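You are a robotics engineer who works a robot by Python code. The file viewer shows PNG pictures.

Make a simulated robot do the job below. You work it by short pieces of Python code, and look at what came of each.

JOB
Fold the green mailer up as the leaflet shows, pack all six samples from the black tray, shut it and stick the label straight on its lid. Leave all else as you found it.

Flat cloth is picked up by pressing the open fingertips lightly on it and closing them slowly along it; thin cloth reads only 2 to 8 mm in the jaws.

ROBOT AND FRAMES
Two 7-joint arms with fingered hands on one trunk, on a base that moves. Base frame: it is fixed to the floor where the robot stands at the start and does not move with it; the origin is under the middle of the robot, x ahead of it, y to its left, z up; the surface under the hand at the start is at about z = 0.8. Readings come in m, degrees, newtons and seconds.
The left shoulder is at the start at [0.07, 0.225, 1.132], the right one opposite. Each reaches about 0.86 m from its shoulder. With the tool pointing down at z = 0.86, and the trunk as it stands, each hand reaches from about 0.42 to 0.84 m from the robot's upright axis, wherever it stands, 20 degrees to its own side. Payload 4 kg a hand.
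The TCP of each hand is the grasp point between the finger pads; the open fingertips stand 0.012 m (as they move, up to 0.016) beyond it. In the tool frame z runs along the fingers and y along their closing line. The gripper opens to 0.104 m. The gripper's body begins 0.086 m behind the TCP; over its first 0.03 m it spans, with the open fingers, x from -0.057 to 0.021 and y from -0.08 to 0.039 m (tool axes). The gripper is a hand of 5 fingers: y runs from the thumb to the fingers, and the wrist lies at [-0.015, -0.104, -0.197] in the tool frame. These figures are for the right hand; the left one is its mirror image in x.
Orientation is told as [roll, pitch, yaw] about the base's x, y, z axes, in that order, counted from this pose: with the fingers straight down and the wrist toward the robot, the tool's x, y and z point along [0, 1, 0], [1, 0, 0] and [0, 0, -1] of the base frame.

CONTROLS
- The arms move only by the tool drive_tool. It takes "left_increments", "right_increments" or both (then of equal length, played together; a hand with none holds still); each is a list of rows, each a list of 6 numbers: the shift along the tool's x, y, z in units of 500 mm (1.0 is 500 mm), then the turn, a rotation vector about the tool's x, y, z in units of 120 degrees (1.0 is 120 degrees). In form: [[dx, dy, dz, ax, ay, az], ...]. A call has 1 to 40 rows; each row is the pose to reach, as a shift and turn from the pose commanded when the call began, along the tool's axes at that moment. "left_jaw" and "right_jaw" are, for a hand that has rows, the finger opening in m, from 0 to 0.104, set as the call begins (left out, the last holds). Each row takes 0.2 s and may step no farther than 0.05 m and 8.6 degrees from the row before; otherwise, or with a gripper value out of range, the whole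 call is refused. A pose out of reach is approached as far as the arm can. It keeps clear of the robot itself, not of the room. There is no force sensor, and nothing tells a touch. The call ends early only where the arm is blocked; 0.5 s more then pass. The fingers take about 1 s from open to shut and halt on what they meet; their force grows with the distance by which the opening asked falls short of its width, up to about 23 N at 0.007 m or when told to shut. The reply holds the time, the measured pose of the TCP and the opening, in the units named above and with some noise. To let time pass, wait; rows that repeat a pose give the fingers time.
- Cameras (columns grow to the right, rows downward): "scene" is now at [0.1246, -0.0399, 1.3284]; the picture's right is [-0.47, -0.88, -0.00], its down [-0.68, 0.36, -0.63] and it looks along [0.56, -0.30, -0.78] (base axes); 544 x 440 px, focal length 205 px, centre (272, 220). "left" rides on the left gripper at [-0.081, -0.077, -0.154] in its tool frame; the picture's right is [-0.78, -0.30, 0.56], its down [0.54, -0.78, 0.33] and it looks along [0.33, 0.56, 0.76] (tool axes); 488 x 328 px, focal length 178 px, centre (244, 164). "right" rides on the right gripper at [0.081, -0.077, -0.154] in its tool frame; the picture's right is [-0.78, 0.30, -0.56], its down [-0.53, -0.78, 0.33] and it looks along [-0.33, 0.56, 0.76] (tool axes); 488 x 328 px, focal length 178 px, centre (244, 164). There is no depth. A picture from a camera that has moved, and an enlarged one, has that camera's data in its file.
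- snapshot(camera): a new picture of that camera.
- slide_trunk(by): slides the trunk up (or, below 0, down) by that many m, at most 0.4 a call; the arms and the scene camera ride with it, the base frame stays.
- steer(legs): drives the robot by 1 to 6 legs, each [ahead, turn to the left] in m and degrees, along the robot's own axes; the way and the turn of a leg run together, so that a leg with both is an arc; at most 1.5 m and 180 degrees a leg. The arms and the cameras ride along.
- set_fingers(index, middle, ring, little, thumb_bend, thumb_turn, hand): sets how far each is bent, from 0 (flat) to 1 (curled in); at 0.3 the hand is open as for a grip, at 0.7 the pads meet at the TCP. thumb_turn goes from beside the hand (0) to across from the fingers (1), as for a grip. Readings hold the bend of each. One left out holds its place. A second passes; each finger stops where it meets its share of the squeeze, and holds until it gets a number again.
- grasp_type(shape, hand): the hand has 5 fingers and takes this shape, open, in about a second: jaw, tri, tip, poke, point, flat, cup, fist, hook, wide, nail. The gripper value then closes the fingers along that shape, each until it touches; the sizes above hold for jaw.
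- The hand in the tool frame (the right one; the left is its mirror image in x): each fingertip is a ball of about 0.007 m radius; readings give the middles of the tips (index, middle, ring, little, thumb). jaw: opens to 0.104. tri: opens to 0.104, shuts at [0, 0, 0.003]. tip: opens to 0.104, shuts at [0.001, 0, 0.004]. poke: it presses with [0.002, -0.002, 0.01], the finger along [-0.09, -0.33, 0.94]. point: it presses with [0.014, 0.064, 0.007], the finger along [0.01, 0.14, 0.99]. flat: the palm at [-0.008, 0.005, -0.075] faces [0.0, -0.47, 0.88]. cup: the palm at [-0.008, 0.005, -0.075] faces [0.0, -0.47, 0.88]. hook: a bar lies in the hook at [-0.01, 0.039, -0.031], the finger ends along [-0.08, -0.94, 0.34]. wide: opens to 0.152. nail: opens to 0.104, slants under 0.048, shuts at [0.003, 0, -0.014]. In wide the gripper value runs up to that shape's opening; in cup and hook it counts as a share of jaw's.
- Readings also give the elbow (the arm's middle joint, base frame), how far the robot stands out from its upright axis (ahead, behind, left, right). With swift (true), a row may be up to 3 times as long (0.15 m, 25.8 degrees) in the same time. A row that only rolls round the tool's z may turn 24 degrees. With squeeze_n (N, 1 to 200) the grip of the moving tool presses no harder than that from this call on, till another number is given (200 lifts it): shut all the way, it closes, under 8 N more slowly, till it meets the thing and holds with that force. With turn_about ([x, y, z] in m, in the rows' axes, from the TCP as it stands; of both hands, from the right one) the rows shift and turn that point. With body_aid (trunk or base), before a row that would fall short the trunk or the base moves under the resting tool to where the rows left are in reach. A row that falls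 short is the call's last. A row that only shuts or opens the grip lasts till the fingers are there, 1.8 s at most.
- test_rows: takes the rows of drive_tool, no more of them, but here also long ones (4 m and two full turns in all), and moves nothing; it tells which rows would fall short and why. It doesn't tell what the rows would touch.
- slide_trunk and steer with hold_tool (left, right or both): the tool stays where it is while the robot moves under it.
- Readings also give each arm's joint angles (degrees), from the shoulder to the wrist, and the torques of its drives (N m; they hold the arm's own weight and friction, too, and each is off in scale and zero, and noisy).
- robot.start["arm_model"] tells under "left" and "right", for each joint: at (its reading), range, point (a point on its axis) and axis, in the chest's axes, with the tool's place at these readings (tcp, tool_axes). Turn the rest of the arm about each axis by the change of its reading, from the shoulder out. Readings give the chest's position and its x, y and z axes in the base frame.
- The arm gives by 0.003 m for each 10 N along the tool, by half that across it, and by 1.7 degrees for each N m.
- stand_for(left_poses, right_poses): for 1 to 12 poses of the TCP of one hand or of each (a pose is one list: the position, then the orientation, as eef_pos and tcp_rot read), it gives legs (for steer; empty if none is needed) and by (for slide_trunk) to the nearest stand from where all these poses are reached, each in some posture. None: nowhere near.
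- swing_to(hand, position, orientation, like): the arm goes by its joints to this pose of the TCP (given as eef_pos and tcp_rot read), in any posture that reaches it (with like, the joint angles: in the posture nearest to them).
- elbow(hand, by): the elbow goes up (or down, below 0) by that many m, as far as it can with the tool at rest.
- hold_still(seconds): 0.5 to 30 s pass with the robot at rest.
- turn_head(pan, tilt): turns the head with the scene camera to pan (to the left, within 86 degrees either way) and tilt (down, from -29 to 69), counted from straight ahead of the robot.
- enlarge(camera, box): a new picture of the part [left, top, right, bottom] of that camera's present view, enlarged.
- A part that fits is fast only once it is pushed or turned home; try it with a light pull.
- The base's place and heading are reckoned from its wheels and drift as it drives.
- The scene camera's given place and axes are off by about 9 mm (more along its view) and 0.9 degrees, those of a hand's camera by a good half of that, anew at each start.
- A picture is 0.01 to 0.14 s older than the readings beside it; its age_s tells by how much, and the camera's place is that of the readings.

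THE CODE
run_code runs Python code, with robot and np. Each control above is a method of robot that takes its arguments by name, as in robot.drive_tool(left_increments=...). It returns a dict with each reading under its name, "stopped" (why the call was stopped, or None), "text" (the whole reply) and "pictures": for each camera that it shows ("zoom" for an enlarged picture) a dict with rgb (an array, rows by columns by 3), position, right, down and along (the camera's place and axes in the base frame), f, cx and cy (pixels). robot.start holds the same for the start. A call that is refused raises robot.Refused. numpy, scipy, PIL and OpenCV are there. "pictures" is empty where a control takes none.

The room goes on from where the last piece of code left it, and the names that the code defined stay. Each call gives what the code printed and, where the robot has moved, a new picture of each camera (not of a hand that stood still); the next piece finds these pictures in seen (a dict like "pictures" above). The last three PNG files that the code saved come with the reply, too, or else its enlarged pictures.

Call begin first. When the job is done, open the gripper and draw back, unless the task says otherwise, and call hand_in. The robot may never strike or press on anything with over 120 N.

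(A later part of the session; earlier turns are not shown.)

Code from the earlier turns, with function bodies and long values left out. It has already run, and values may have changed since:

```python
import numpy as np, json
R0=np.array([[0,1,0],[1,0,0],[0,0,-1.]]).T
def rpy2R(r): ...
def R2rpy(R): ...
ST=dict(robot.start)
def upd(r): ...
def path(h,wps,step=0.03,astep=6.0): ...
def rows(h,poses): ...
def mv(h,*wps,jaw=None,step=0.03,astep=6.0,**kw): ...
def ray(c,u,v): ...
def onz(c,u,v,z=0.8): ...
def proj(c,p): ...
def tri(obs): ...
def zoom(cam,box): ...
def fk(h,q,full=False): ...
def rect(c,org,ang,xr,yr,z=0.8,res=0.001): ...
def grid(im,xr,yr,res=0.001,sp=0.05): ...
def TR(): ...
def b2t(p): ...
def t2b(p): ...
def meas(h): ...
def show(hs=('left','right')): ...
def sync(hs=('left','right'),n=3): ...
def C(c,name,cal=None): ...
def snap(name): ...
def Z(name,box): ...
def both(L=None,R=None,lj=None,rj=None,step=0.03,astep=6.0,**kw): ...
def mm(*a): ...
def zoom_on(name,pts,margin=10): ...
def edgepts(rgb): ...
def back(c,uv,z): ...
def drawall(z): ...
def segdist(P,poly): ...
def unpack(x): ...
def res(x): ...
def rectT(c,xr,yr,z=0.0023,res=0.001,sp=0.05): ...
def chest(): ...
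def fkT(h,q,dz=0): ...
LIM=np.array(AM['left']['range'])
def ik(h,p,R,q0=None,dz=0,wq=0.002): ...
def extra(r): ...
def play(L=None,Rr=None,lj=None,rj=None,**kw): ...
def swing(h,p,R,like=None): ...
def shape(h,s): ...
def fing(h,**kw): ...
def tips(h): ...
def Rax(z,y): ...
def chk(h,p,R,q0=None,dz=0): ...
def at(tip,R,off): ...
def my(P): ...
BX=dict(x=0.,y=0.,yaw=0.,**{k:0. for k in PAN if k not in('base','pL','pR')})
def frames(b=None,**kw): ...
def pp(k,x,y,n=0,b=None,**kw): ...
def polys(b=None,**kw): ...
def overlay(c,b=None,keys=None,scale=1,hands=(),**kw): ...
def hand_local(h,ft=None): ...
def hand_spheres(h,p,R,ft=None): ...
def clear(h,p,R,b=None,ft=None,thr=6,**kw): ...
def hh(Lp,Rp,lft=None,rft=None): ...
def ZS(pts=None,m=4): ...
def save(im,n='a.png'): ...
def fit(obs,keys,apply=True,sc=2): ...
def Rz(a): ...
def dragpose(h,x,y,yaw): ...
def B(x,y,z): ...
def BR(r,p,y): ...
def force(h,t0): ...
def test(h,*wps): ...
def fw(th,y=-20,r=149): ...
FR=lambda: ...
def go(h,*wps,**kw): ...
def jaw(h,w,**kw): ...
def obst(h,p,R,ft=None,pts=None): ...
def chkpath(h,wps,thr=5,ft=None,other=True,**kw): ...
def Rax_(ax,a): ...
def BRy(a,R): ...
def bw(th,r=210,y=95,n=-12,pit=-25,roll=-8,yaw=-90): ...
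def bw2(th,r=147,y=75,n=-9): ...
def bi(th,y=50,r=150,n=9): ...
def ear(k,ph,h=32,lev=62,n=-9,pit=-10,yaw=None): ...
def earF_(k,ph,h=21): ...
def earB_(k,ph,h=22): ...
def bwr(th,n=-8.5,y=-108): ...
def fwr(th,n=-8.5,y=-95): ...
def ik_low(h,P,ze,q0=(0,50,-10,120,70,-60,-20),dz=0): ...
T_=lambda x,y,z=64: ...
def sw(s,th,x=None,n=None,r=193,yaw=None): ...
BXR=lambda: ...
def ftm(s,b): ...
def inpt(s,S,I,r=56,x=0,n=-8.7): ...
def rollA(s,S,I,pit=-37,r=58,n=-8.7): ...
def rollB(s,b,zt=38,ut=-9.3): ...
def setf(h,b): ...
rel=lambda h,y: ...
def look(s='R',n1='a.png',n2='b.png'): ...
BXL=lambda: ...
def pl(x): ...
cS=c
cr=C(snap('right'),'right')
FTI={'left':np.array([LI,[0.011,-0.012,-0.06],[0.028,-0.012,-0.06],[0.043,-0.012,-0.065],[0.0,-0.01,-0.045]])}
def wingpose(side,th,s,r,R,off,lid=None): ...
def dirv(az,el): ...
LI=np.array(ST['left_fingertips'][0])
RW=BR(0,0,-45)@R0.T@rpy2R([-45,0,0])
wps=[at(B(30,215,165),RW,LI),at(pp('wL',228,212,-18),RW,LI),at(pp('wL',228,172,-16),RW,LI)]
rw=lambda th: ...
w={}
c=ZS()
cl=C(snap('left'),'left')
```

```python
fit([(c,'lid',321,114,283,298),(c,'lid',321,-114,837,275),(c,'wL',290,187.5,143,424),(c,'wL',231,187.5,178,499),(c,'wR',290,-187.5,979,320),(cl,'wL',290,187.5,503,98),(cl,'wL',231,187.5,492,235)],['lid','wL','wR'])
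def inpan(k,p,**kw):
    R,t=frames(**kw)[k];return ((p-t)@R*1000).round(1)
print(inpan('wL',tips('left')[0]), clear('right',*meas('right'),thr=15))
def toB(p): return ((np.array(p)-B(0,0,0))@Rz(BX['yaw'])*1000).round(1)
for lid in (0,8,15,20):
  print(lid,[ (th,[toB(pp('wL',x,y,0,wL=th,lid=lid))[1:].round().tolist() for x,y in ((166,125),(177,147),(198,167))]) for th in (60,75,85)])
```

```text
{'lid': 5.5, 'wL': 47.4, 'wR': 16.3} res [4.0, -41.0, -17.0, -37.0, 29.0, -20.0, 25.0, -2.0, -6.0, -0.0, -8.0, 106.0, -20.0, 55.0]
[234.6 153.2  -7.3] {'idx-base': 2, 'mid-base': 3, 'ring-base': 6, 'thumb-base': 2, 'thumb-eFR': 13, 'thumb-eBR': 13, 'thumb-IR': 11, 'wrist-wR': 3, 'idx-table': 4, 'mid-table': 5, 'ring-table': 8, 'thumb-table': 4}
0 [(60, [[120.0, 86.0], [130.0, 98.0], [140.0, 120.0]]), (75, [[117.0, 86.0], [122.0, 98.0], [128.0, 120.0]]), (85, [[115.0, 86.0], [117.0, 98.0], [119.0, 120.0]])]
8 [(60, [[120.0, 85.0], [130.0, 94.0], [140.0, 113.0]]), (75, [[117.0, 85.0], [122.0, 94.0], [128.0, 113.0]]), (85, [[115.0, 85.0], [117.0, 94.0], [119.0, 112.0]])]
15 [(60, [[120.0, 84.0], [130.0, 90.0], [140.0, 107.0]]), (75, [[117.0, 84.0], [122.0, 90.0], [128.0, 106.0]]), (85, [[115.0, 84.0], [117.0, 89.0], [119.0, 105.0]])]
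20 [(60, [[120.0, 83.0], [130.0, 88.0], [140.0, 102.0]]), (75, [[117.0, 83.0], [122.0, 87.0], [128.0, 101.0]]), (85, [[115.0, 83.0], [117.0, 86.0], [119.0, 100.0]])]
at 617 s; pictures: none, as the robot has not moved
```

```python
BX.update(lid=20,wL=30,wR=0)
fit([(c,'lid',321,114,283,298),(c,'lid',321,-114,837,275)],['lid'])
fit([(c,'wL',290,187.5,143,424),(c,'wL',231,187.5,178,499)],['wL'])
fit([(c,'wR',290,-187.5,979,320)],['wR'])
save(overlay(c,scale=2),'a.png');save(overlay(cl,scale=2),'b.png')
print(inpan('wL',tips('left')[0]), clear('right',*meas('right'),thr=10))
```

```text
{'lid': 14.1} res [1.0, -1.0, -6.0, 2.0]
{'wL': 31.4} res [1.0, -1.0, 1.0, -0.0]
{'wR': 0.1} res [-1.0, 0.0]
[237.4 147.9  -5.7] {'idx-base': 2, 'mid-base': 3, 'ring-base': 6, 'thumb-base': 2, 'palm-lid': 8, 'wrist-lid': 1, 'wrist-wR': -7, 'wrist-T': 8, 'idx-table': 4, 'mid-table': 5, 'ring-table': 8, 'thumb-table': 4}
at 617 s; pictures: a.png, b.png
```

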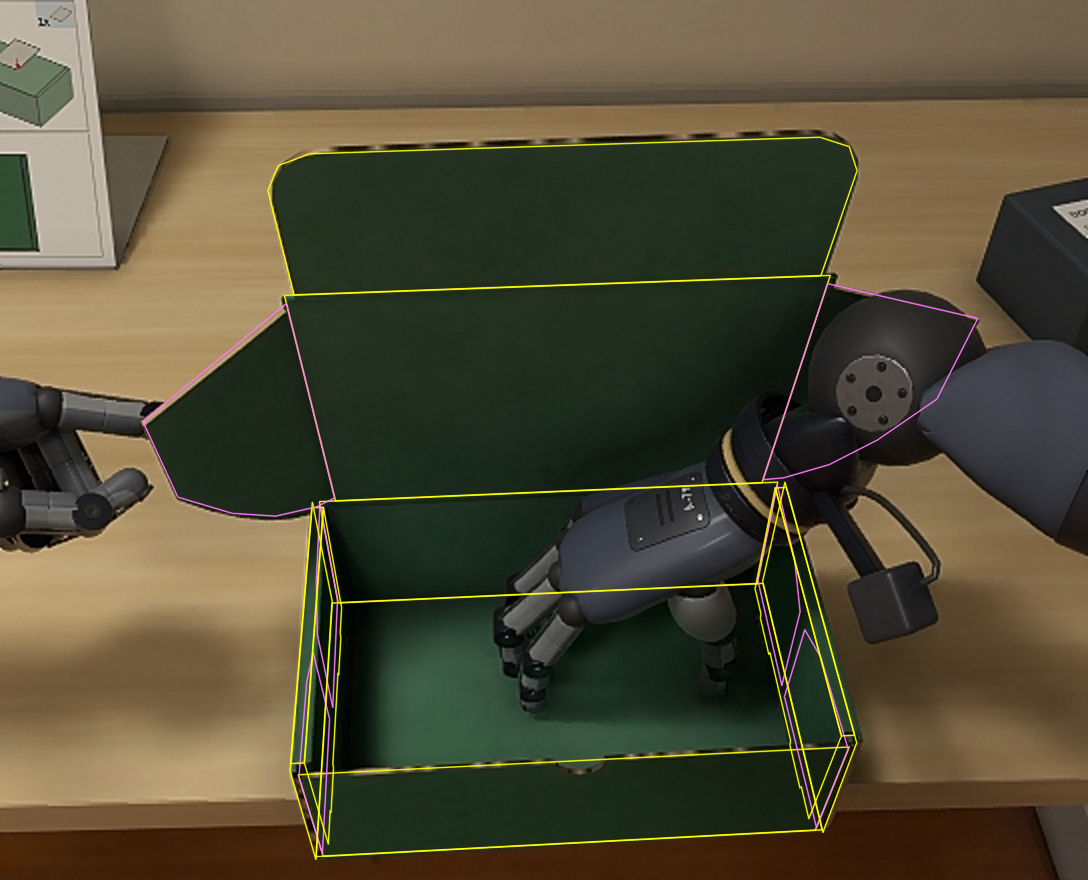

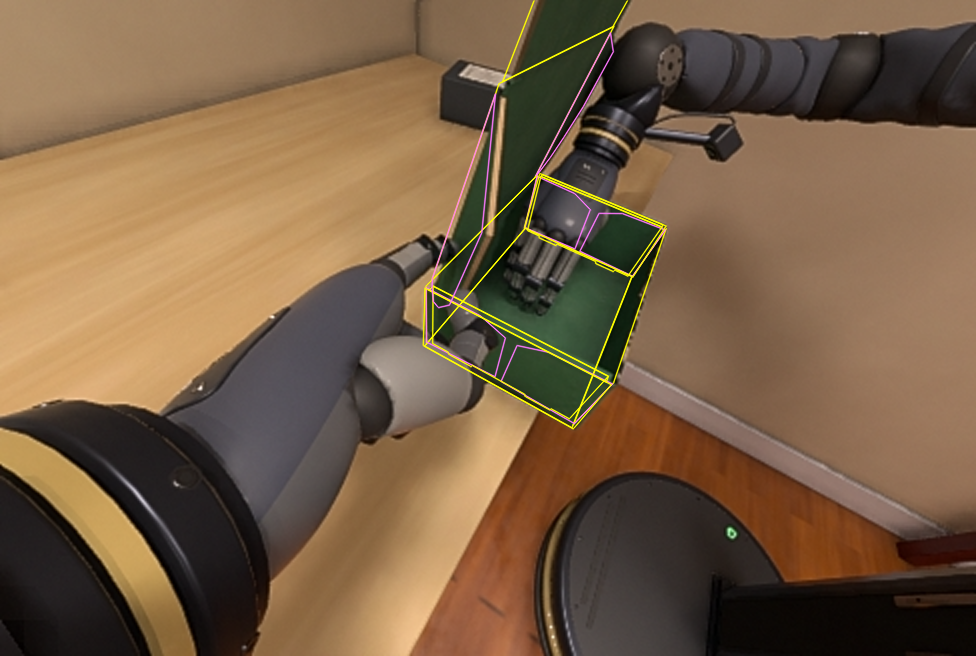

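```python
wps=[wingpose('L',31,70,44,RW,LI,lid=13),wingpose('L',31,66,56,RW,LI,lid=13)]+[wingpose('L',th,66,56-(th-31)/14,RW,LI,lid=14) for th in range(37,86,6)]
chkpath('left',wps,wL=85)
go('left',*wps,step=0.008)
c=ZS();save(overlay(c,scale=2,wL=85),'a.png');cl=C(snap('left'),'left');save(overlay(cl,scale=2,wL=85),'b.png')
```

```text
path {'idx-wL': -1} other hand (118, 'idx', 'mid') printer (999,) test None
left [-142.1  220.5  115.5] [-45.1   0.1 -43.4] w 0.0472 err [-0.7 -2.3  1.6] [-0.   0.1  0. ] J [ 41  55 -39 102 112 -69   1] elb [-381  548  189]
at 620 s; pictures: scene, left, a.png, b.png
```

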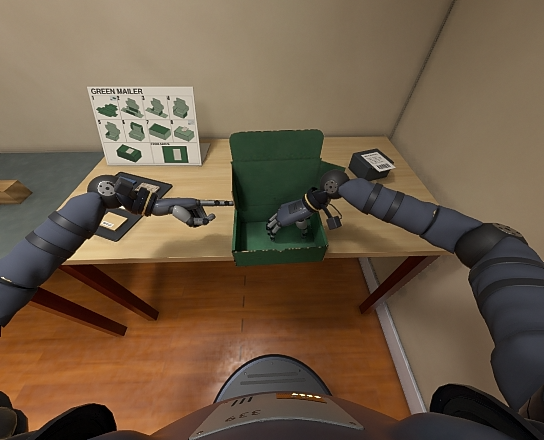

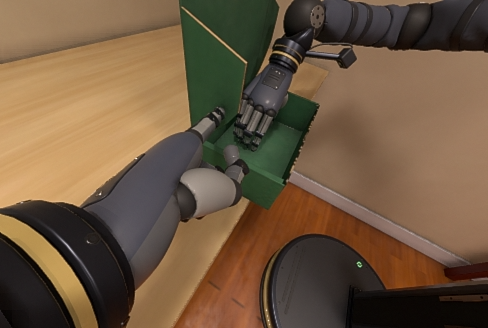

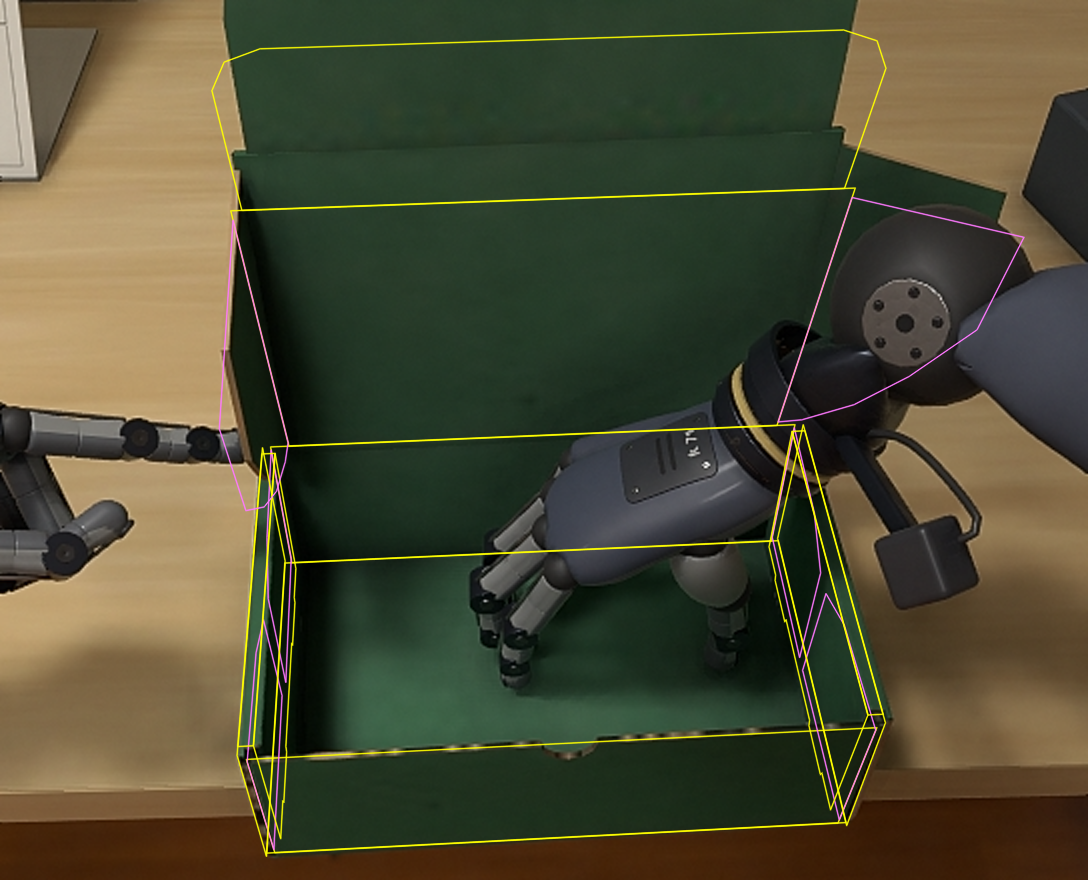

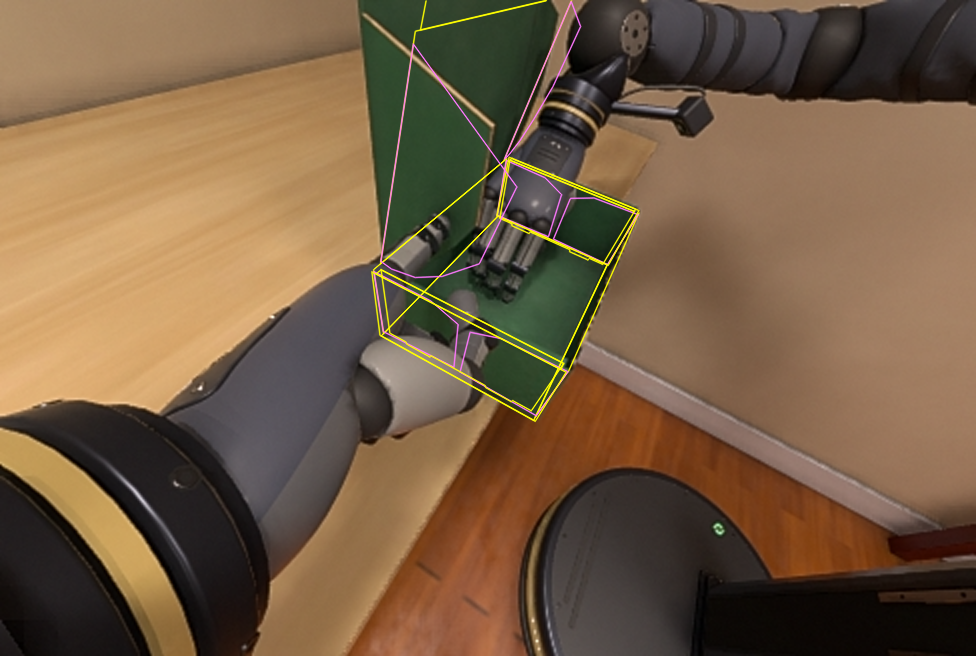

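```python
BX.update(lid=2,wL=88)
fit([(c,'lid',321,114,233,153),(c,'lid',321,-114,843,128)],['lid'])
fit([(c,'wL',290,187.5,224,351),(cl,'wL',290,187.5,493,126)],['wL'])
print(inpan('wL',tips('left')[0]))
l0=BX['lid'];t0_=BX['wL']
wps=[wingpose('L',t0_,66,48,RW,LI,lid=l0),wingpose('L',t0_,80,42,RW,LI,lid=l0)]+[wingpose('L',th,80,42,RW,LI,lid=l0-(th-t0_)*0.3) for th in np.linspace(t0_+4,110,5)]
go('left',*wps,step=0.008)
c=ZS();save(overlay(c,scale=2,wL=110,lid=l0-6),'a.png');cl=C(snap('left'),'left');save(overlay(cl,scale=2,wL=110,lid=l0-6),'b.png')
```

```text
{'lid': 2.3} res [3.0, -1.0, -4.0, 3.0]
{'wL': 87.5} res [4.0, -6.0, -9.0, 4.0]
[216.8 170.9 -10. ]
left [-111.2  201.9  143.3] [-45.1   0.2 -43.4] w 0.0425 err [-1.  -2.3 -1. ] [0.1 0.2 0. ] J [ 48  49 -41  97 110 -73   5] elb [-348  524  189]
at 624 s; pictures: scene, left, a.png, b.png
```

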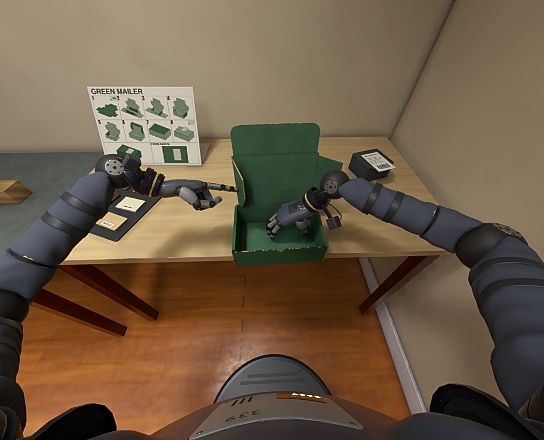

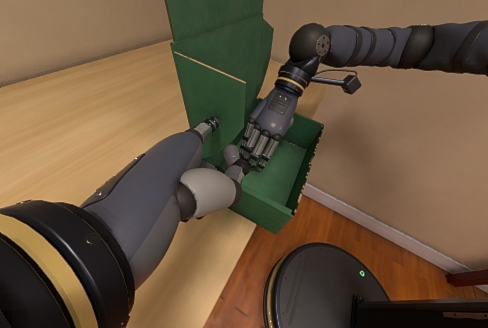

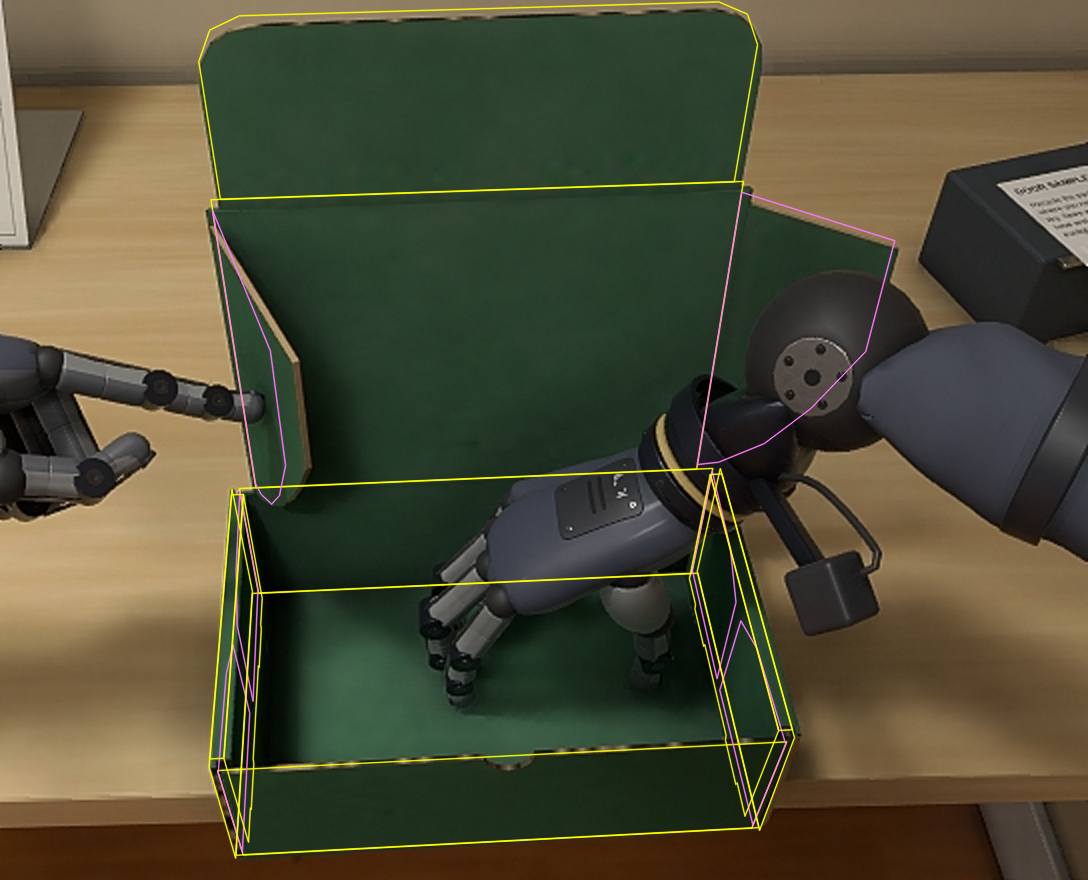

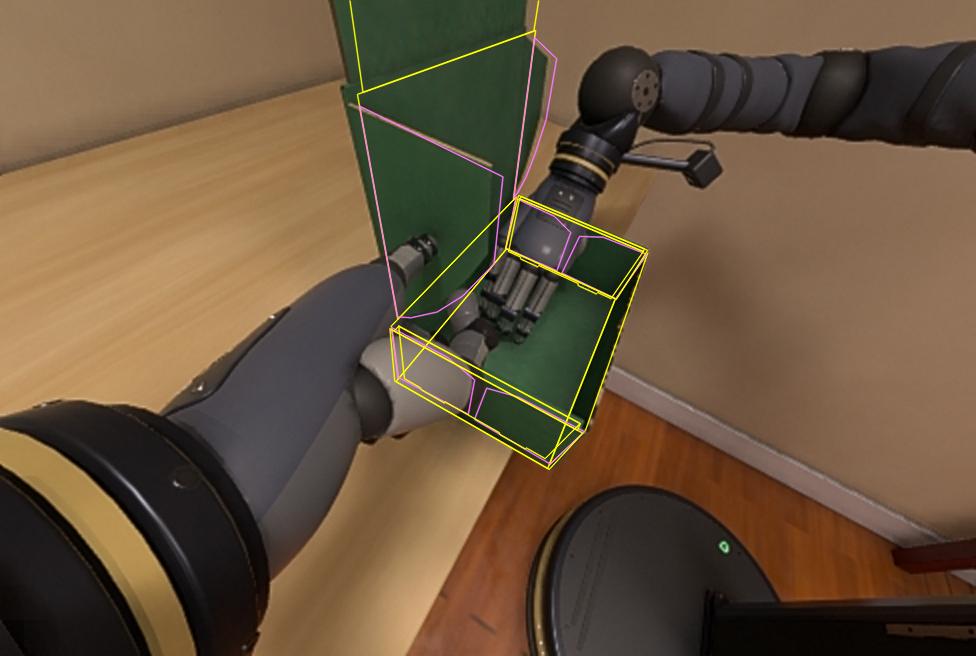

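```python
BX.update(lid=-4,wL=118)
fit([(c,'lid',321,114,206,211),(c,'lid',321,-114,753,188),(cl,'lid',321,114,342,86)],['lid'])
fit([(c,'wL',290,187.5,299,362),(c,'wL',231,187.5,312,466)],['wL'])
print(inpan('wL',tips('left')[0]))
l0=BX['lid'];t0_=BX['wL']
go('left',*[wingpose('L',th,80,42,RW,LI,lid=l0) for th in (105,95,85,75,65)],step=0.008)
c=ZS();save(overlay(c,scale=2,wL=82),'a.png')
```

```text
{'lid': -4.3} res [5.0, -12.0, -10.0, -7.0, 14.0, 8.0]
{'wL': 117.1} res [-5.0, -21.0, -5.0, -10.0]
[244.7 161.8 -11.6]
left [-104.4  234.9  144.5] [-45.2   0.  -43.6] w 0.0466 err [-0.9 -1.4  1.2] [-0.1  0.1 -0.2] J [ 49  51 -40  93 113 -76   0] elb [-352  535  196]
at 625 s; pictures: scene, left, a.png
```

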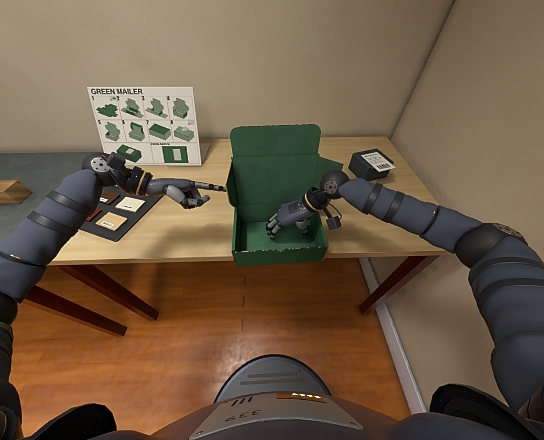

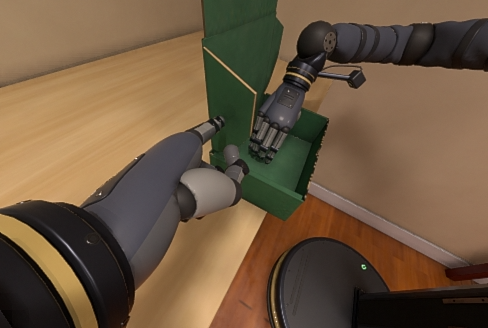

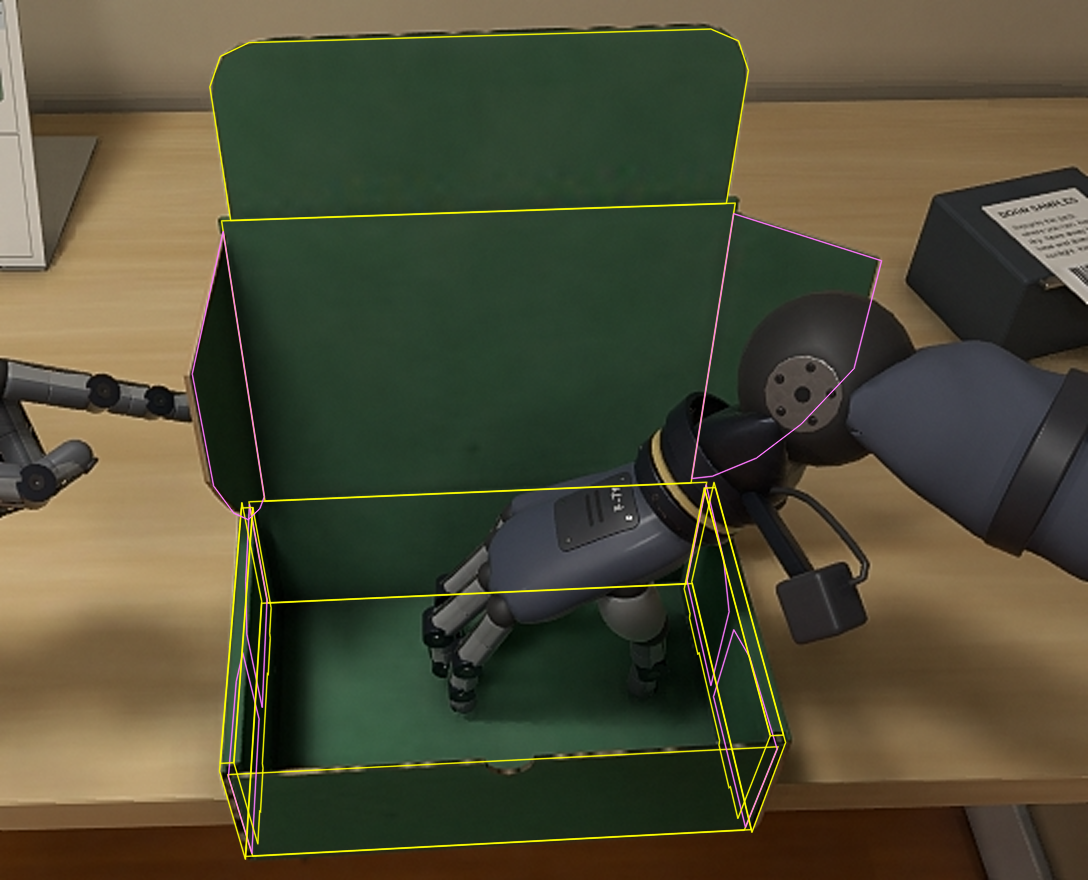

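```python
go('left',*[wingpose('L',th,80,42,RW,LI,lid=l) for th,l in ((80,-4),(90,-4),(100,-4),(110,-4),(115,-5),(120,-6))],step=0.008)
c1=ZS();save(overlay(c1,scale=2,wL=127,lid=-6),'b.png')
go('left',*[wingpose('L',th,80,42,RW,LI,lid=-5) for th in (110,100,90,80,70)],step=0.008)
c=ZS();save(overlay(c,scale=2,wL=90),'a.png')
```

```text
left [-105.7  196.3  144.8] [-45.1  -0.1 -43.4] w 0.0498 err [ 0.3 -0.8 -0.1] [-0.1 -0.   0. ] J [ 49  48 -42  96 109 -73   5] elb [-337  525  190]
left [-107.   229.9  143.3] [-45.2   0.1 -43.4] w 0.0446 err [-2.6 -3.2 -0.6] [-0.1  0.2  0. ] J [ 48  51 -40  94 112 -76   1] elb [-348  535  194]
at 629 s; pictures: scene, left, b.png, a.png
```

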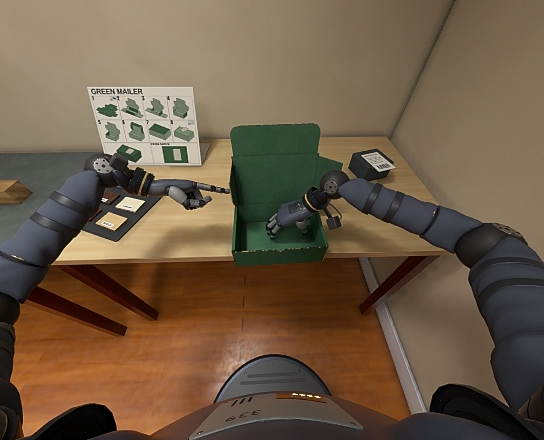

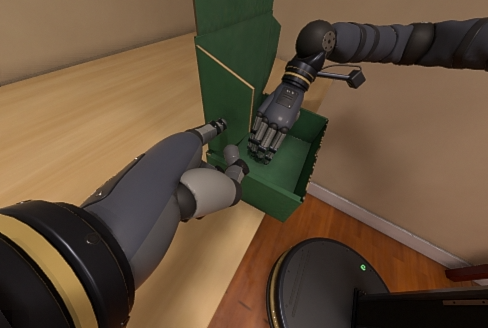

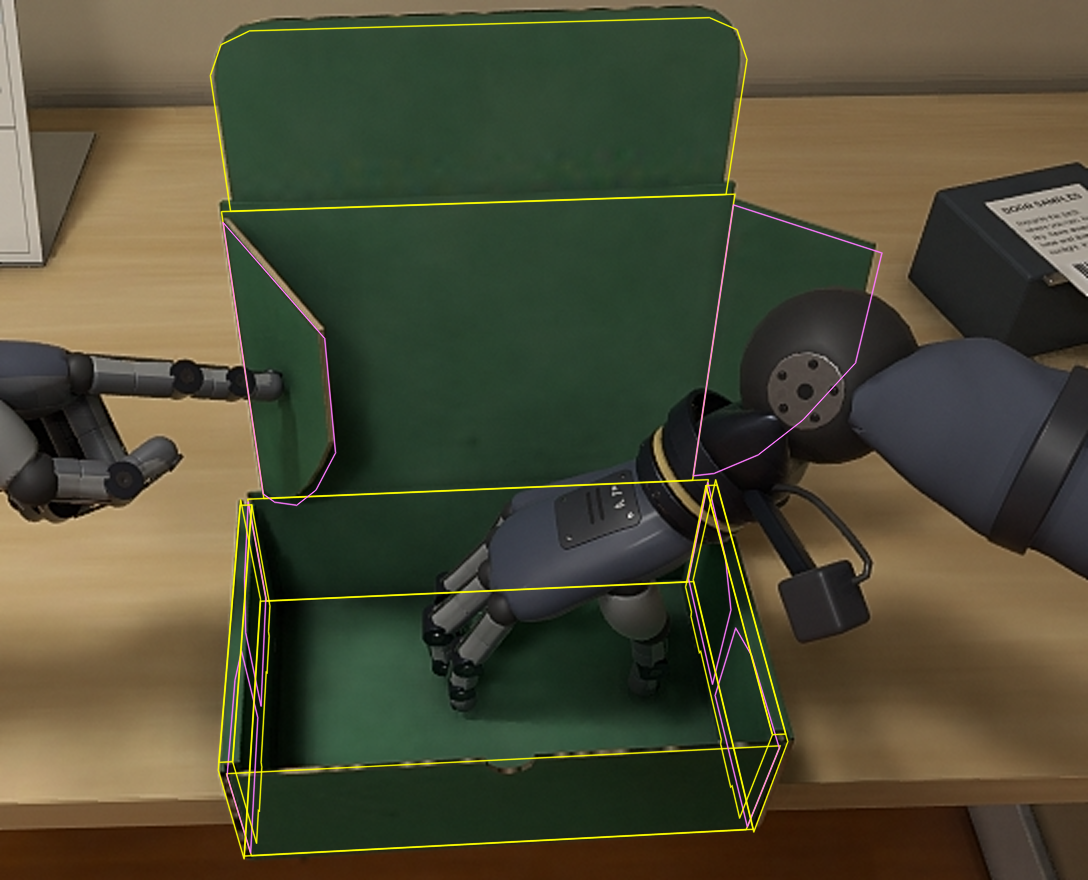

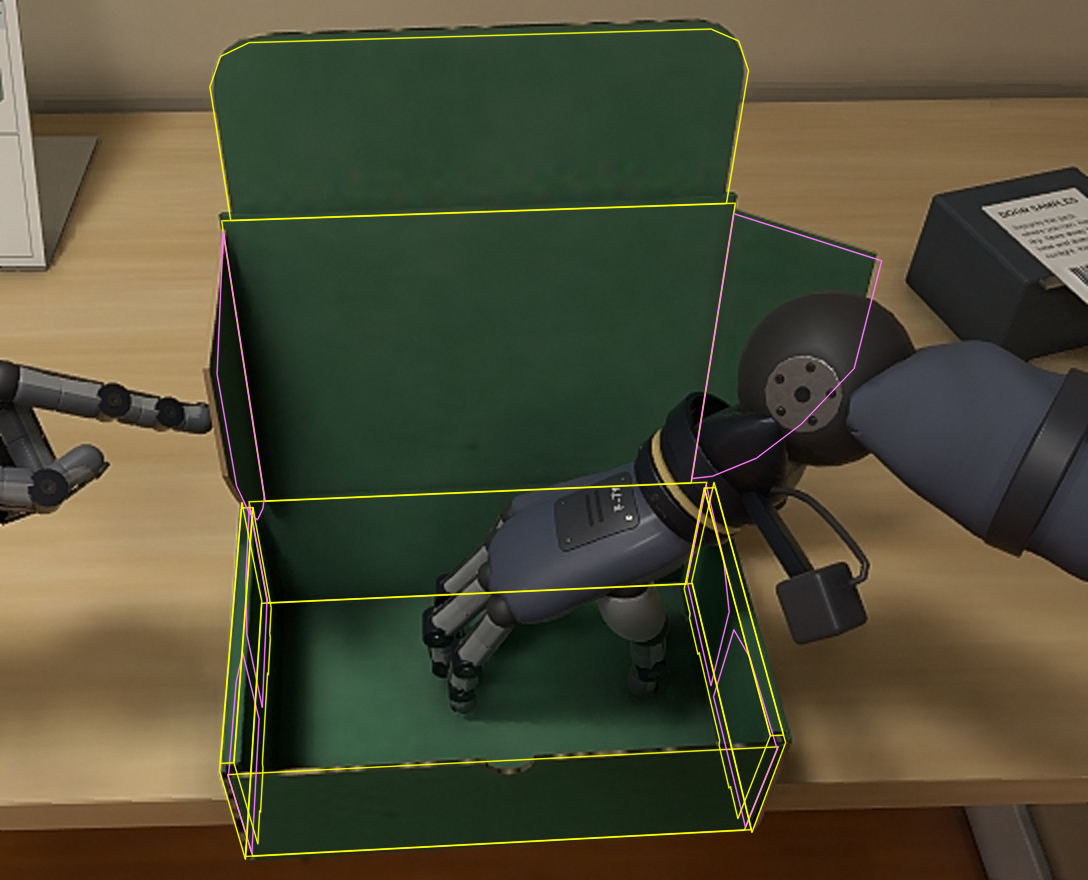

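```python
go('left',*[wingpose('L',th,80,42,RW,LI,lid=l) for th,l in ((85,-5),(100,-4),(110,-4),(117,-5),(124,-6),(124,-6),(110,-5),(90,-5),(70,-5))],step=0.008)
go('left',at(B(30,190,190),RW,LI))
c=ZS();save(overlay(c,scale=2,wL=90),'a.png');cl=C(snap('left'),'left');save(overlay(cl,scale=2,wL=90),'b.png')
BX['wL']=90
def tuckpose(th,lid,lead,r=45,y=42):
    p=pp('T',321+r,y,0,T=th,lid=lid);a=th+lid-(90-BX['B'])+lead
    return p,BR(0,-a,0)
FTJ0=np.array([[-0.006,0.008,0.004],[0.011,0.008,0.004],[0.027,0.009,0],[0.042,0.011,-0.012],[0,-0.009,0.003]])
TP=[(0,-5,0),(10,-4,8),(25,-4,14),(45,-8,12),(65,-15,5),(85,-24,-3),(100,-30,-8),(115,-35,-10)]
q=None
for th,lid,lead in TP:
    P=tuckpose(th,lid,lead);q=chk('left',*P,q0=q)
    print('   ',th,toB(P[0]),clear('left',*P,ft=FTJ0,thr=12,T=th,lid=lid),hh(P,meas('right'),lft=FTJ0))
```

```text
left [-103.3  230.9  141.9] [-45.1   0.1 -43.6] w 0.0442 err [ 1.1 -2.3 -2. ] [-0.   0.1 -0.2] J [ 49  51 -40  93 113 -75   0] elb [-350  533  195]
left [-131.3  285.1  168.3] [-45.1   0.1 -43.5] w 0.0442 err [ 1.9 -0.9  0.4] [-0.   0.1 -0.1] J [ 46  59 -35  96 119 -79  -2] elb [-389  564  218]
left [  94   12  -65   76   60 -101   57] err 0.0 elb [-199.  338.  359.] wr [-60.  94. 493.]
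    0 [108.7  42.  284.6] {'idx-T': 0, 'mid-T': 0, 'ring-T': 1, 'lit-T': 3, 'thumb-T': 1} (157, 'thumb', 'wrist')
left [ 91  18 -68  97  45 -98  68] err 0.0 elb [-205.  372.  341.] wr [-135.   92.  456.]
    10 [ 97.3  42.  285.2] {'idx-T': 0, 'mid-T': 0, 'ring-T': 1, 'lit-T': 1, 'thumb-T': 0} (152, 'thumb', 'wrist')
left [ 88  22 -76 114  23 -97  79] err 0.0 elb [-212.  393.  323.] wr [-198.   91.  391.]
    25 [ 85.8  42.  282.8] {'idx-T': 1, 'mid-T': 1, 'ring-T': 1, 'lit-T': 0, 'thumb-T': 0} (140, 'cam', 'wrist')
left [ 89  23 -88 119   6 -96  89] err 0.0 elb [-214.  400.  325.] wr [-219.   90.  334.]
    45 [ 85.6  42.  275.6] {'idx-T': 0, 'mid-T': 0, 'ring-T': 1, 'lit-T': 0, 'thumb-T': 0} (115, 'cam', 'wrist')
left [ 87  23 -93 117  -4 -95  92] err 0.0 elb [-215.  400.  314.] wr [-212.   90.  300.]
    65 [ 96.9  42.  264.3] {'idx-T': 0, 'mid-T': 0, 'ring-T': 1, 'lit-T': 2, 'thumb-T': 1} (91, 'cam', 'cam')
left [ 86  23 -96 113 -10 -92  95] err 0.0 elb [-215.  399.  303.] wr [-196.   91.  272.]
    85 [115.   42.  248.2] {'idx-T': 0, 'mid-T': 0, 'ring-T': 1, 'lit-T': 3, 'thumb-T': 1} (71, 'cam', 'cam')
left [ 84  23 -99 110 -16 -91  99] err 0.0 elb [-215.  396.  292.] wr [-186.   91.  242.]
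    100 [126.4  42.  233.8] {'idx-T': -1, 'mid-T': -1, 'ring-T': 1, 'lit-T': 4, 'thumb-T': 1} (53, 'cam', 'wrist')
left [  81   21 -104  105  -28  -91  104] err 0.0 elb [-215.  389.  274.] wr [-175.   91.  196.]
    115 [135.5  42.  218.5] {'idx-T': -1, 'mid-T': -1, 'ring-T': 1, 'lit-T': 5, 'thumb-T': 1} (29, 'cam', 'wrist')
at 634 s; pictures: scene, left, a.png, b.png
```

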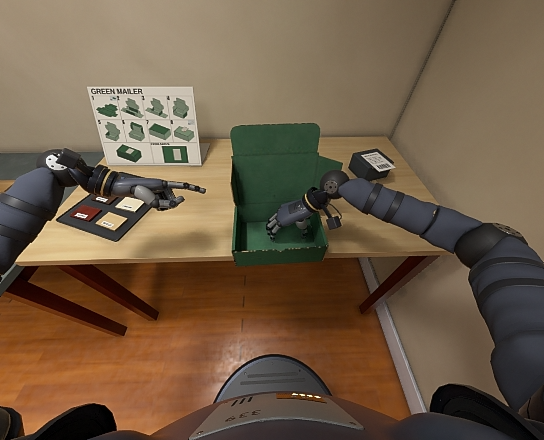

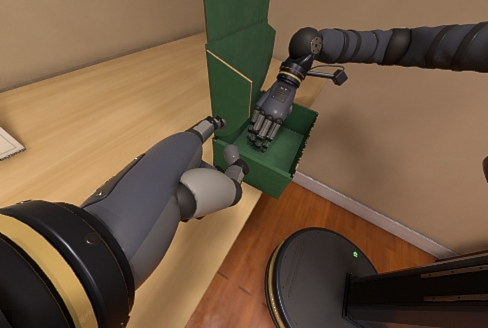

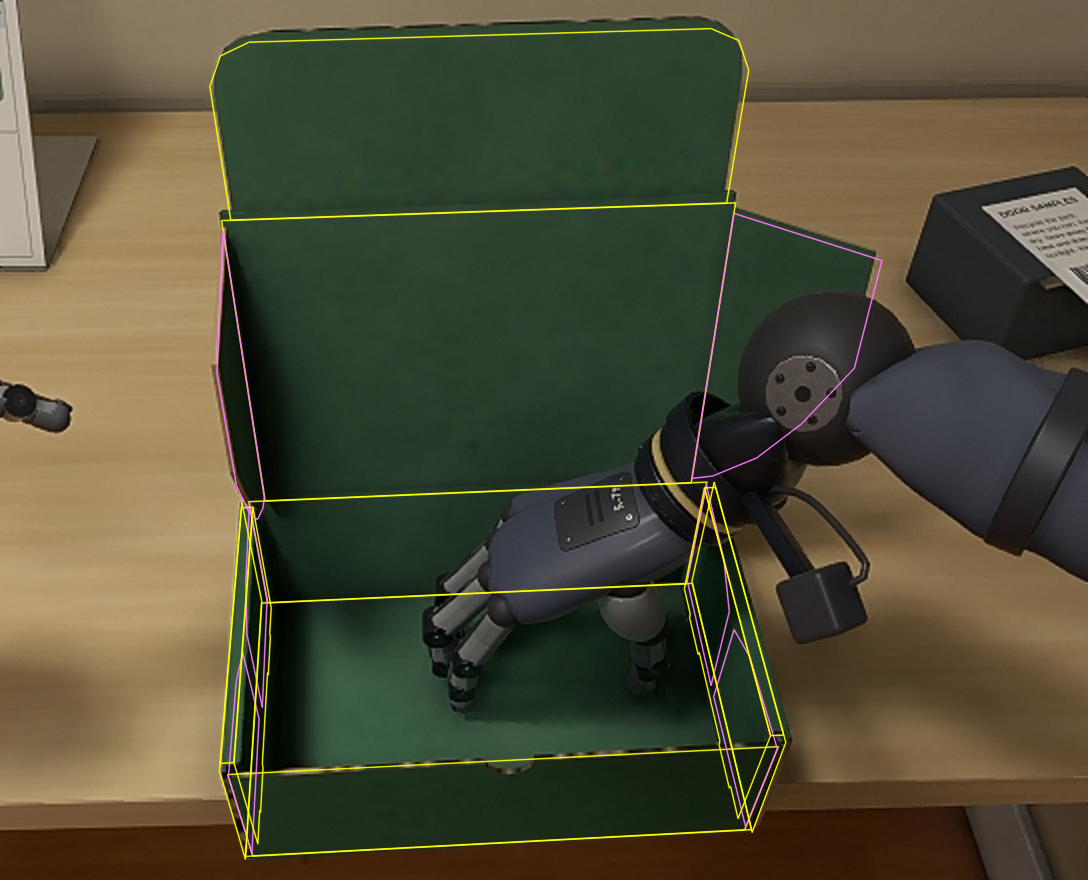

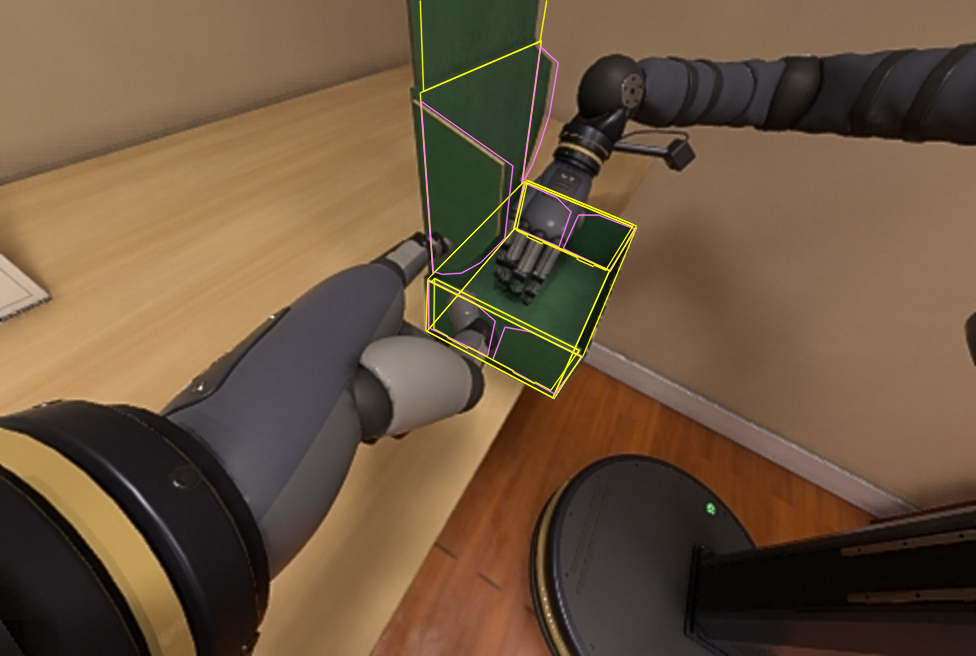

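```python
print(LIM.tolist())
BX.update(lid=-7.3,wL=89.5,T=2)
def tuckpose(th,lid,lead,r=45,y=35,phi=18):
    p=pp('T',321+r,y,0,T=th,lid=lid);a=th+lid-(90-BX['B'])+lead
    return p,BRy(-a,Rz(BX['yaw'])@rpy2R([-phi,0,0]))
TP=[(2,-7,0),(10,-5,8),(25,-4,14),(45,-8,12),(65,-15,5),(85,-24,-3),(100,-30,-8),(115,-35,-10)]
q=None
for th,lid,lead in TP:
    P=tuckpose(th,lid,lead);q=chk('left',*P,q0=q)
    print('   ',th,toB(P[0]),P[1][:,2].round(2),{k:v for k,v in clear('left',*P,ft=FTJ0,thr=15,T=th,lid=lid).items() if k[-1]!='T'},hh(P,meas('right'),lft=FTJ0))
go('left',(B(-40,230,260),RW))
shape('left','jaw');jaw('left',0.06)
P0=tuckpose(2,-7.3,0,r=105)
wps=[(B(20,170,350),BR(-30,0,-20)),P0]
chkpath('left',wps)
```

```text
[[-66.0, 170.0], [-23.0, 147.0], [-147.0, 147.0], [2.0, 144.0], [-164.0, 164.0], [-115.0, 115.0], [-172.0, 172.0]]
left [ 88  19 -60  82  64 -90  65] err 0.0 elb [-206.  376.  330.] wr [-58. 148. 478.]
    2 [114.2  35.  283.9] [-0.11 -0.31 -0.94] {} (153, 'thumb', 'wrist')
left [ 84  25 -62 101  49 -85  73] err 0.0 elb [-219.  409.  308.] wr [-127.  146.  445.]
    10 [100.8  35.  284.9] [ 0.19 -0.3  -0.93] {} (147, 'thumb', 'wrist')
left [ 78  29 -67 118  22 -80  81] err 0.0 elb [-234.  433.  274.] wr [-192.  144.  379.]
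    25 [ 85.8  35.  282.8] [ 0.53 -0.29 -0.8 ] {} (140, 'thumb', 'wrist')
left [ 73  31 -73 122   0 -76  86] err 0.0 elb [-245.  443.  249.] wr [-210.  143.  324.]
    45 [ 85.6  35.  275.6] [ 0.7  -0.29 -0.65] {} (135, 'thumb', 'wrist')
left [ 70  32 -75 120 -11 -72  89] err 0.0 elb [-251.  445.  233.] wr [-202.  144.  291.]
    65 [ 96.9  35.  264.3] [ 0.77 -0.29 -0.57] {} (129, 'cam', 'cam')
left [ 67  32 -77 116 -18 -67  92] err 0.0 elb [-255.  444.  222.] wr [-185.  144.  264.]
    85 [115.   35.  248.2] [ 0.8  -0.29 -0.53] {} (110, 'cam', 'cam')
left [ 65  31 -79 113 -27 -64  96] err 0.0 elb [-259.  442.  209.] wr [-175.  144.  235.]
    100 [126.4  35.  233.8] [ 0.83 -0.29 -0.48] {} (93, 'cam', 'cam')
left [ 61  31 -81 108 -42 -62 104] err 0.0 elb [-266.  438.  191.] wr [-164.  145.  190.]
    115 [135.5  35.  218.5] [ 0.89 -0.28 -0.36] {} (75, 'cam', 'wrist')
left [-133.9  265.6  258.8] [-45.    0.1 -43.6] w 0.0442 err [-0.2  0.2 -1.2] [ 0.1  0.1 -0.2] J [ 58  57 -34  98 120 -85  10] elb [-355  557  241]
left w 0.0602 [0.47, 0.46, 0.47, 0.48, 0.47, 1.0]
path {} other hand (181, 'thumb', 'wrist') printer (999,) test None
at 638 s; pictures: scene, left
```

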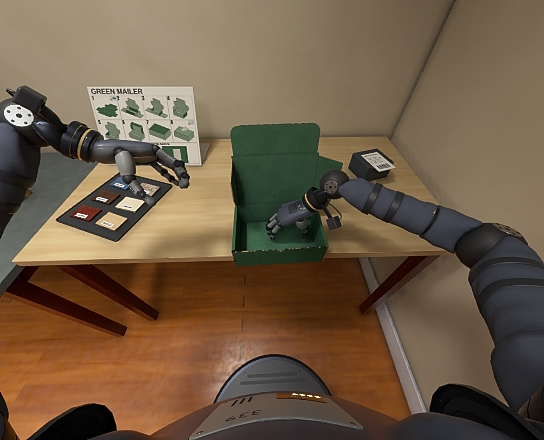

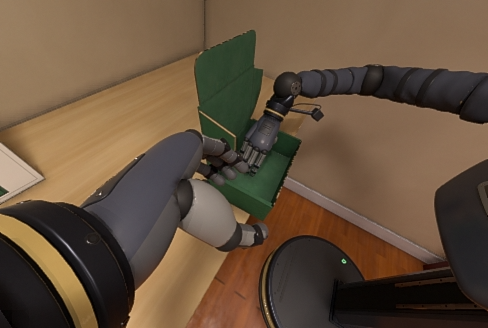

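```python
go('left',*wps);sync(('left',),2)
go('left',tuckpose(2,-7.3,0,r=75),tuckpose(2,-7.3,0,r=45),step=0.015)
cl=C(snap('left'),'left');save(overlay(cl,scale=2),'b.png')
print([inpan('T',t).tolist() for t in tips('left')])
```

```text
left [ 33.9  74.3 343.9] [-17.8   7.3   1.8] w 0.0602 err [-0.7 -0.7  0.7] [0.2 0.  0.2] J [ 98  16 -63  74  71 -91  62] elb [-205  362  383]
left [ 27.2  74.1 282.4] [-18.3   7.1   1.3] w 0.0602 err [ 0.3 -0.7 -1.3] [-0.3 -0.2 -0.3] J [ 90  20 -64  82  68 -87  65] elb [-204  382  342]
[[363.0, 26.7, -36.8], [357.6, 42.4, -38.9], [356.6, 59.2, -37.4], [362.3, 77.2, -35.9], [361.9, 33.2, 37.5]]
at 643 s; pictures: scene, left, b.png
```

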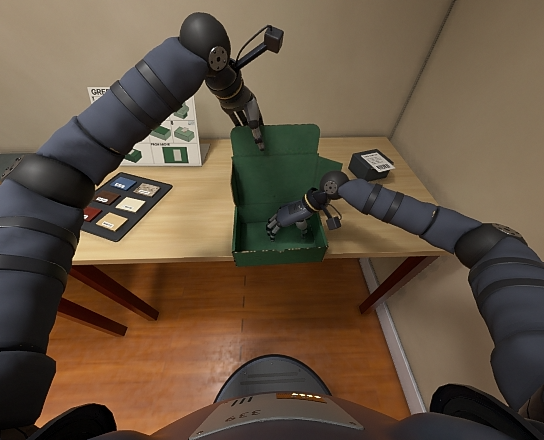

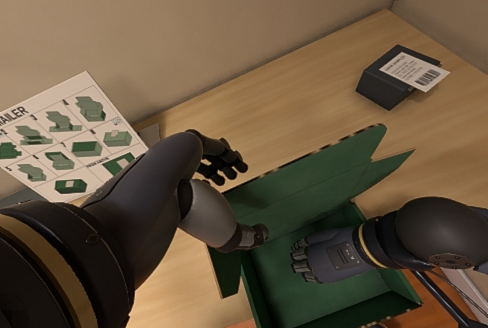

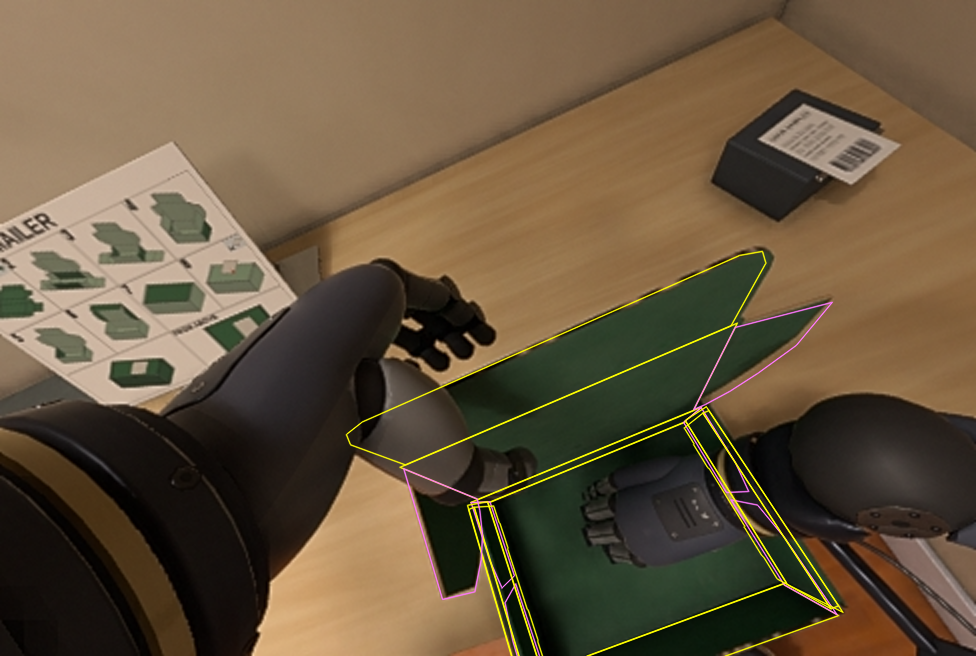

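```python
rT=49
go('left',tuckpose(2,-7.3,0,r=rT));jaw('left',0.0)
def tp_interp(a,b,n):
    TPa=np.array(TP,float);return [tuckpose(th,np.interp(th,TPa[:,0],TPa[:,1]),np.interp(th,TPa[:,0],TPa[:,2]),r=rT) for th in np.linspace(a,b,n+1)[1:]]
go('left',*tp_interp(2,45,9),astep=4)
cl=C(snap('left'),'left');save(overlay(cl,scale=2,T=45,lid=-8),'b.png');c=ZS();save(overlay(c,scale=2,T=45,lid=-8),'a.png')
```

```text
left [ 28.5  74.6 287.1] [-18.3   7.1   1.3] w 0.0602 err [ 1.1 -0.2 -0.6] [-0.3 -0.2 -0.3] J [ 91  20 -64  82  68 -88  65] elb [-204  381  343]
left w 0.0006 [0.71, 0.71, 0.71, 0.45, 0.68, 1.0]
left [ -7.4  72.4 282. ] [-18.4 -47.3   1.3] w 0.0008 err [-2.5 -1.5  3.1] [-0.3 -0.3 -0.6] J [ 79  33 -78 123   2 -76  91] elb [-239  450  278]
at 650 s; pictures: scene, left, b.png, a.png
```

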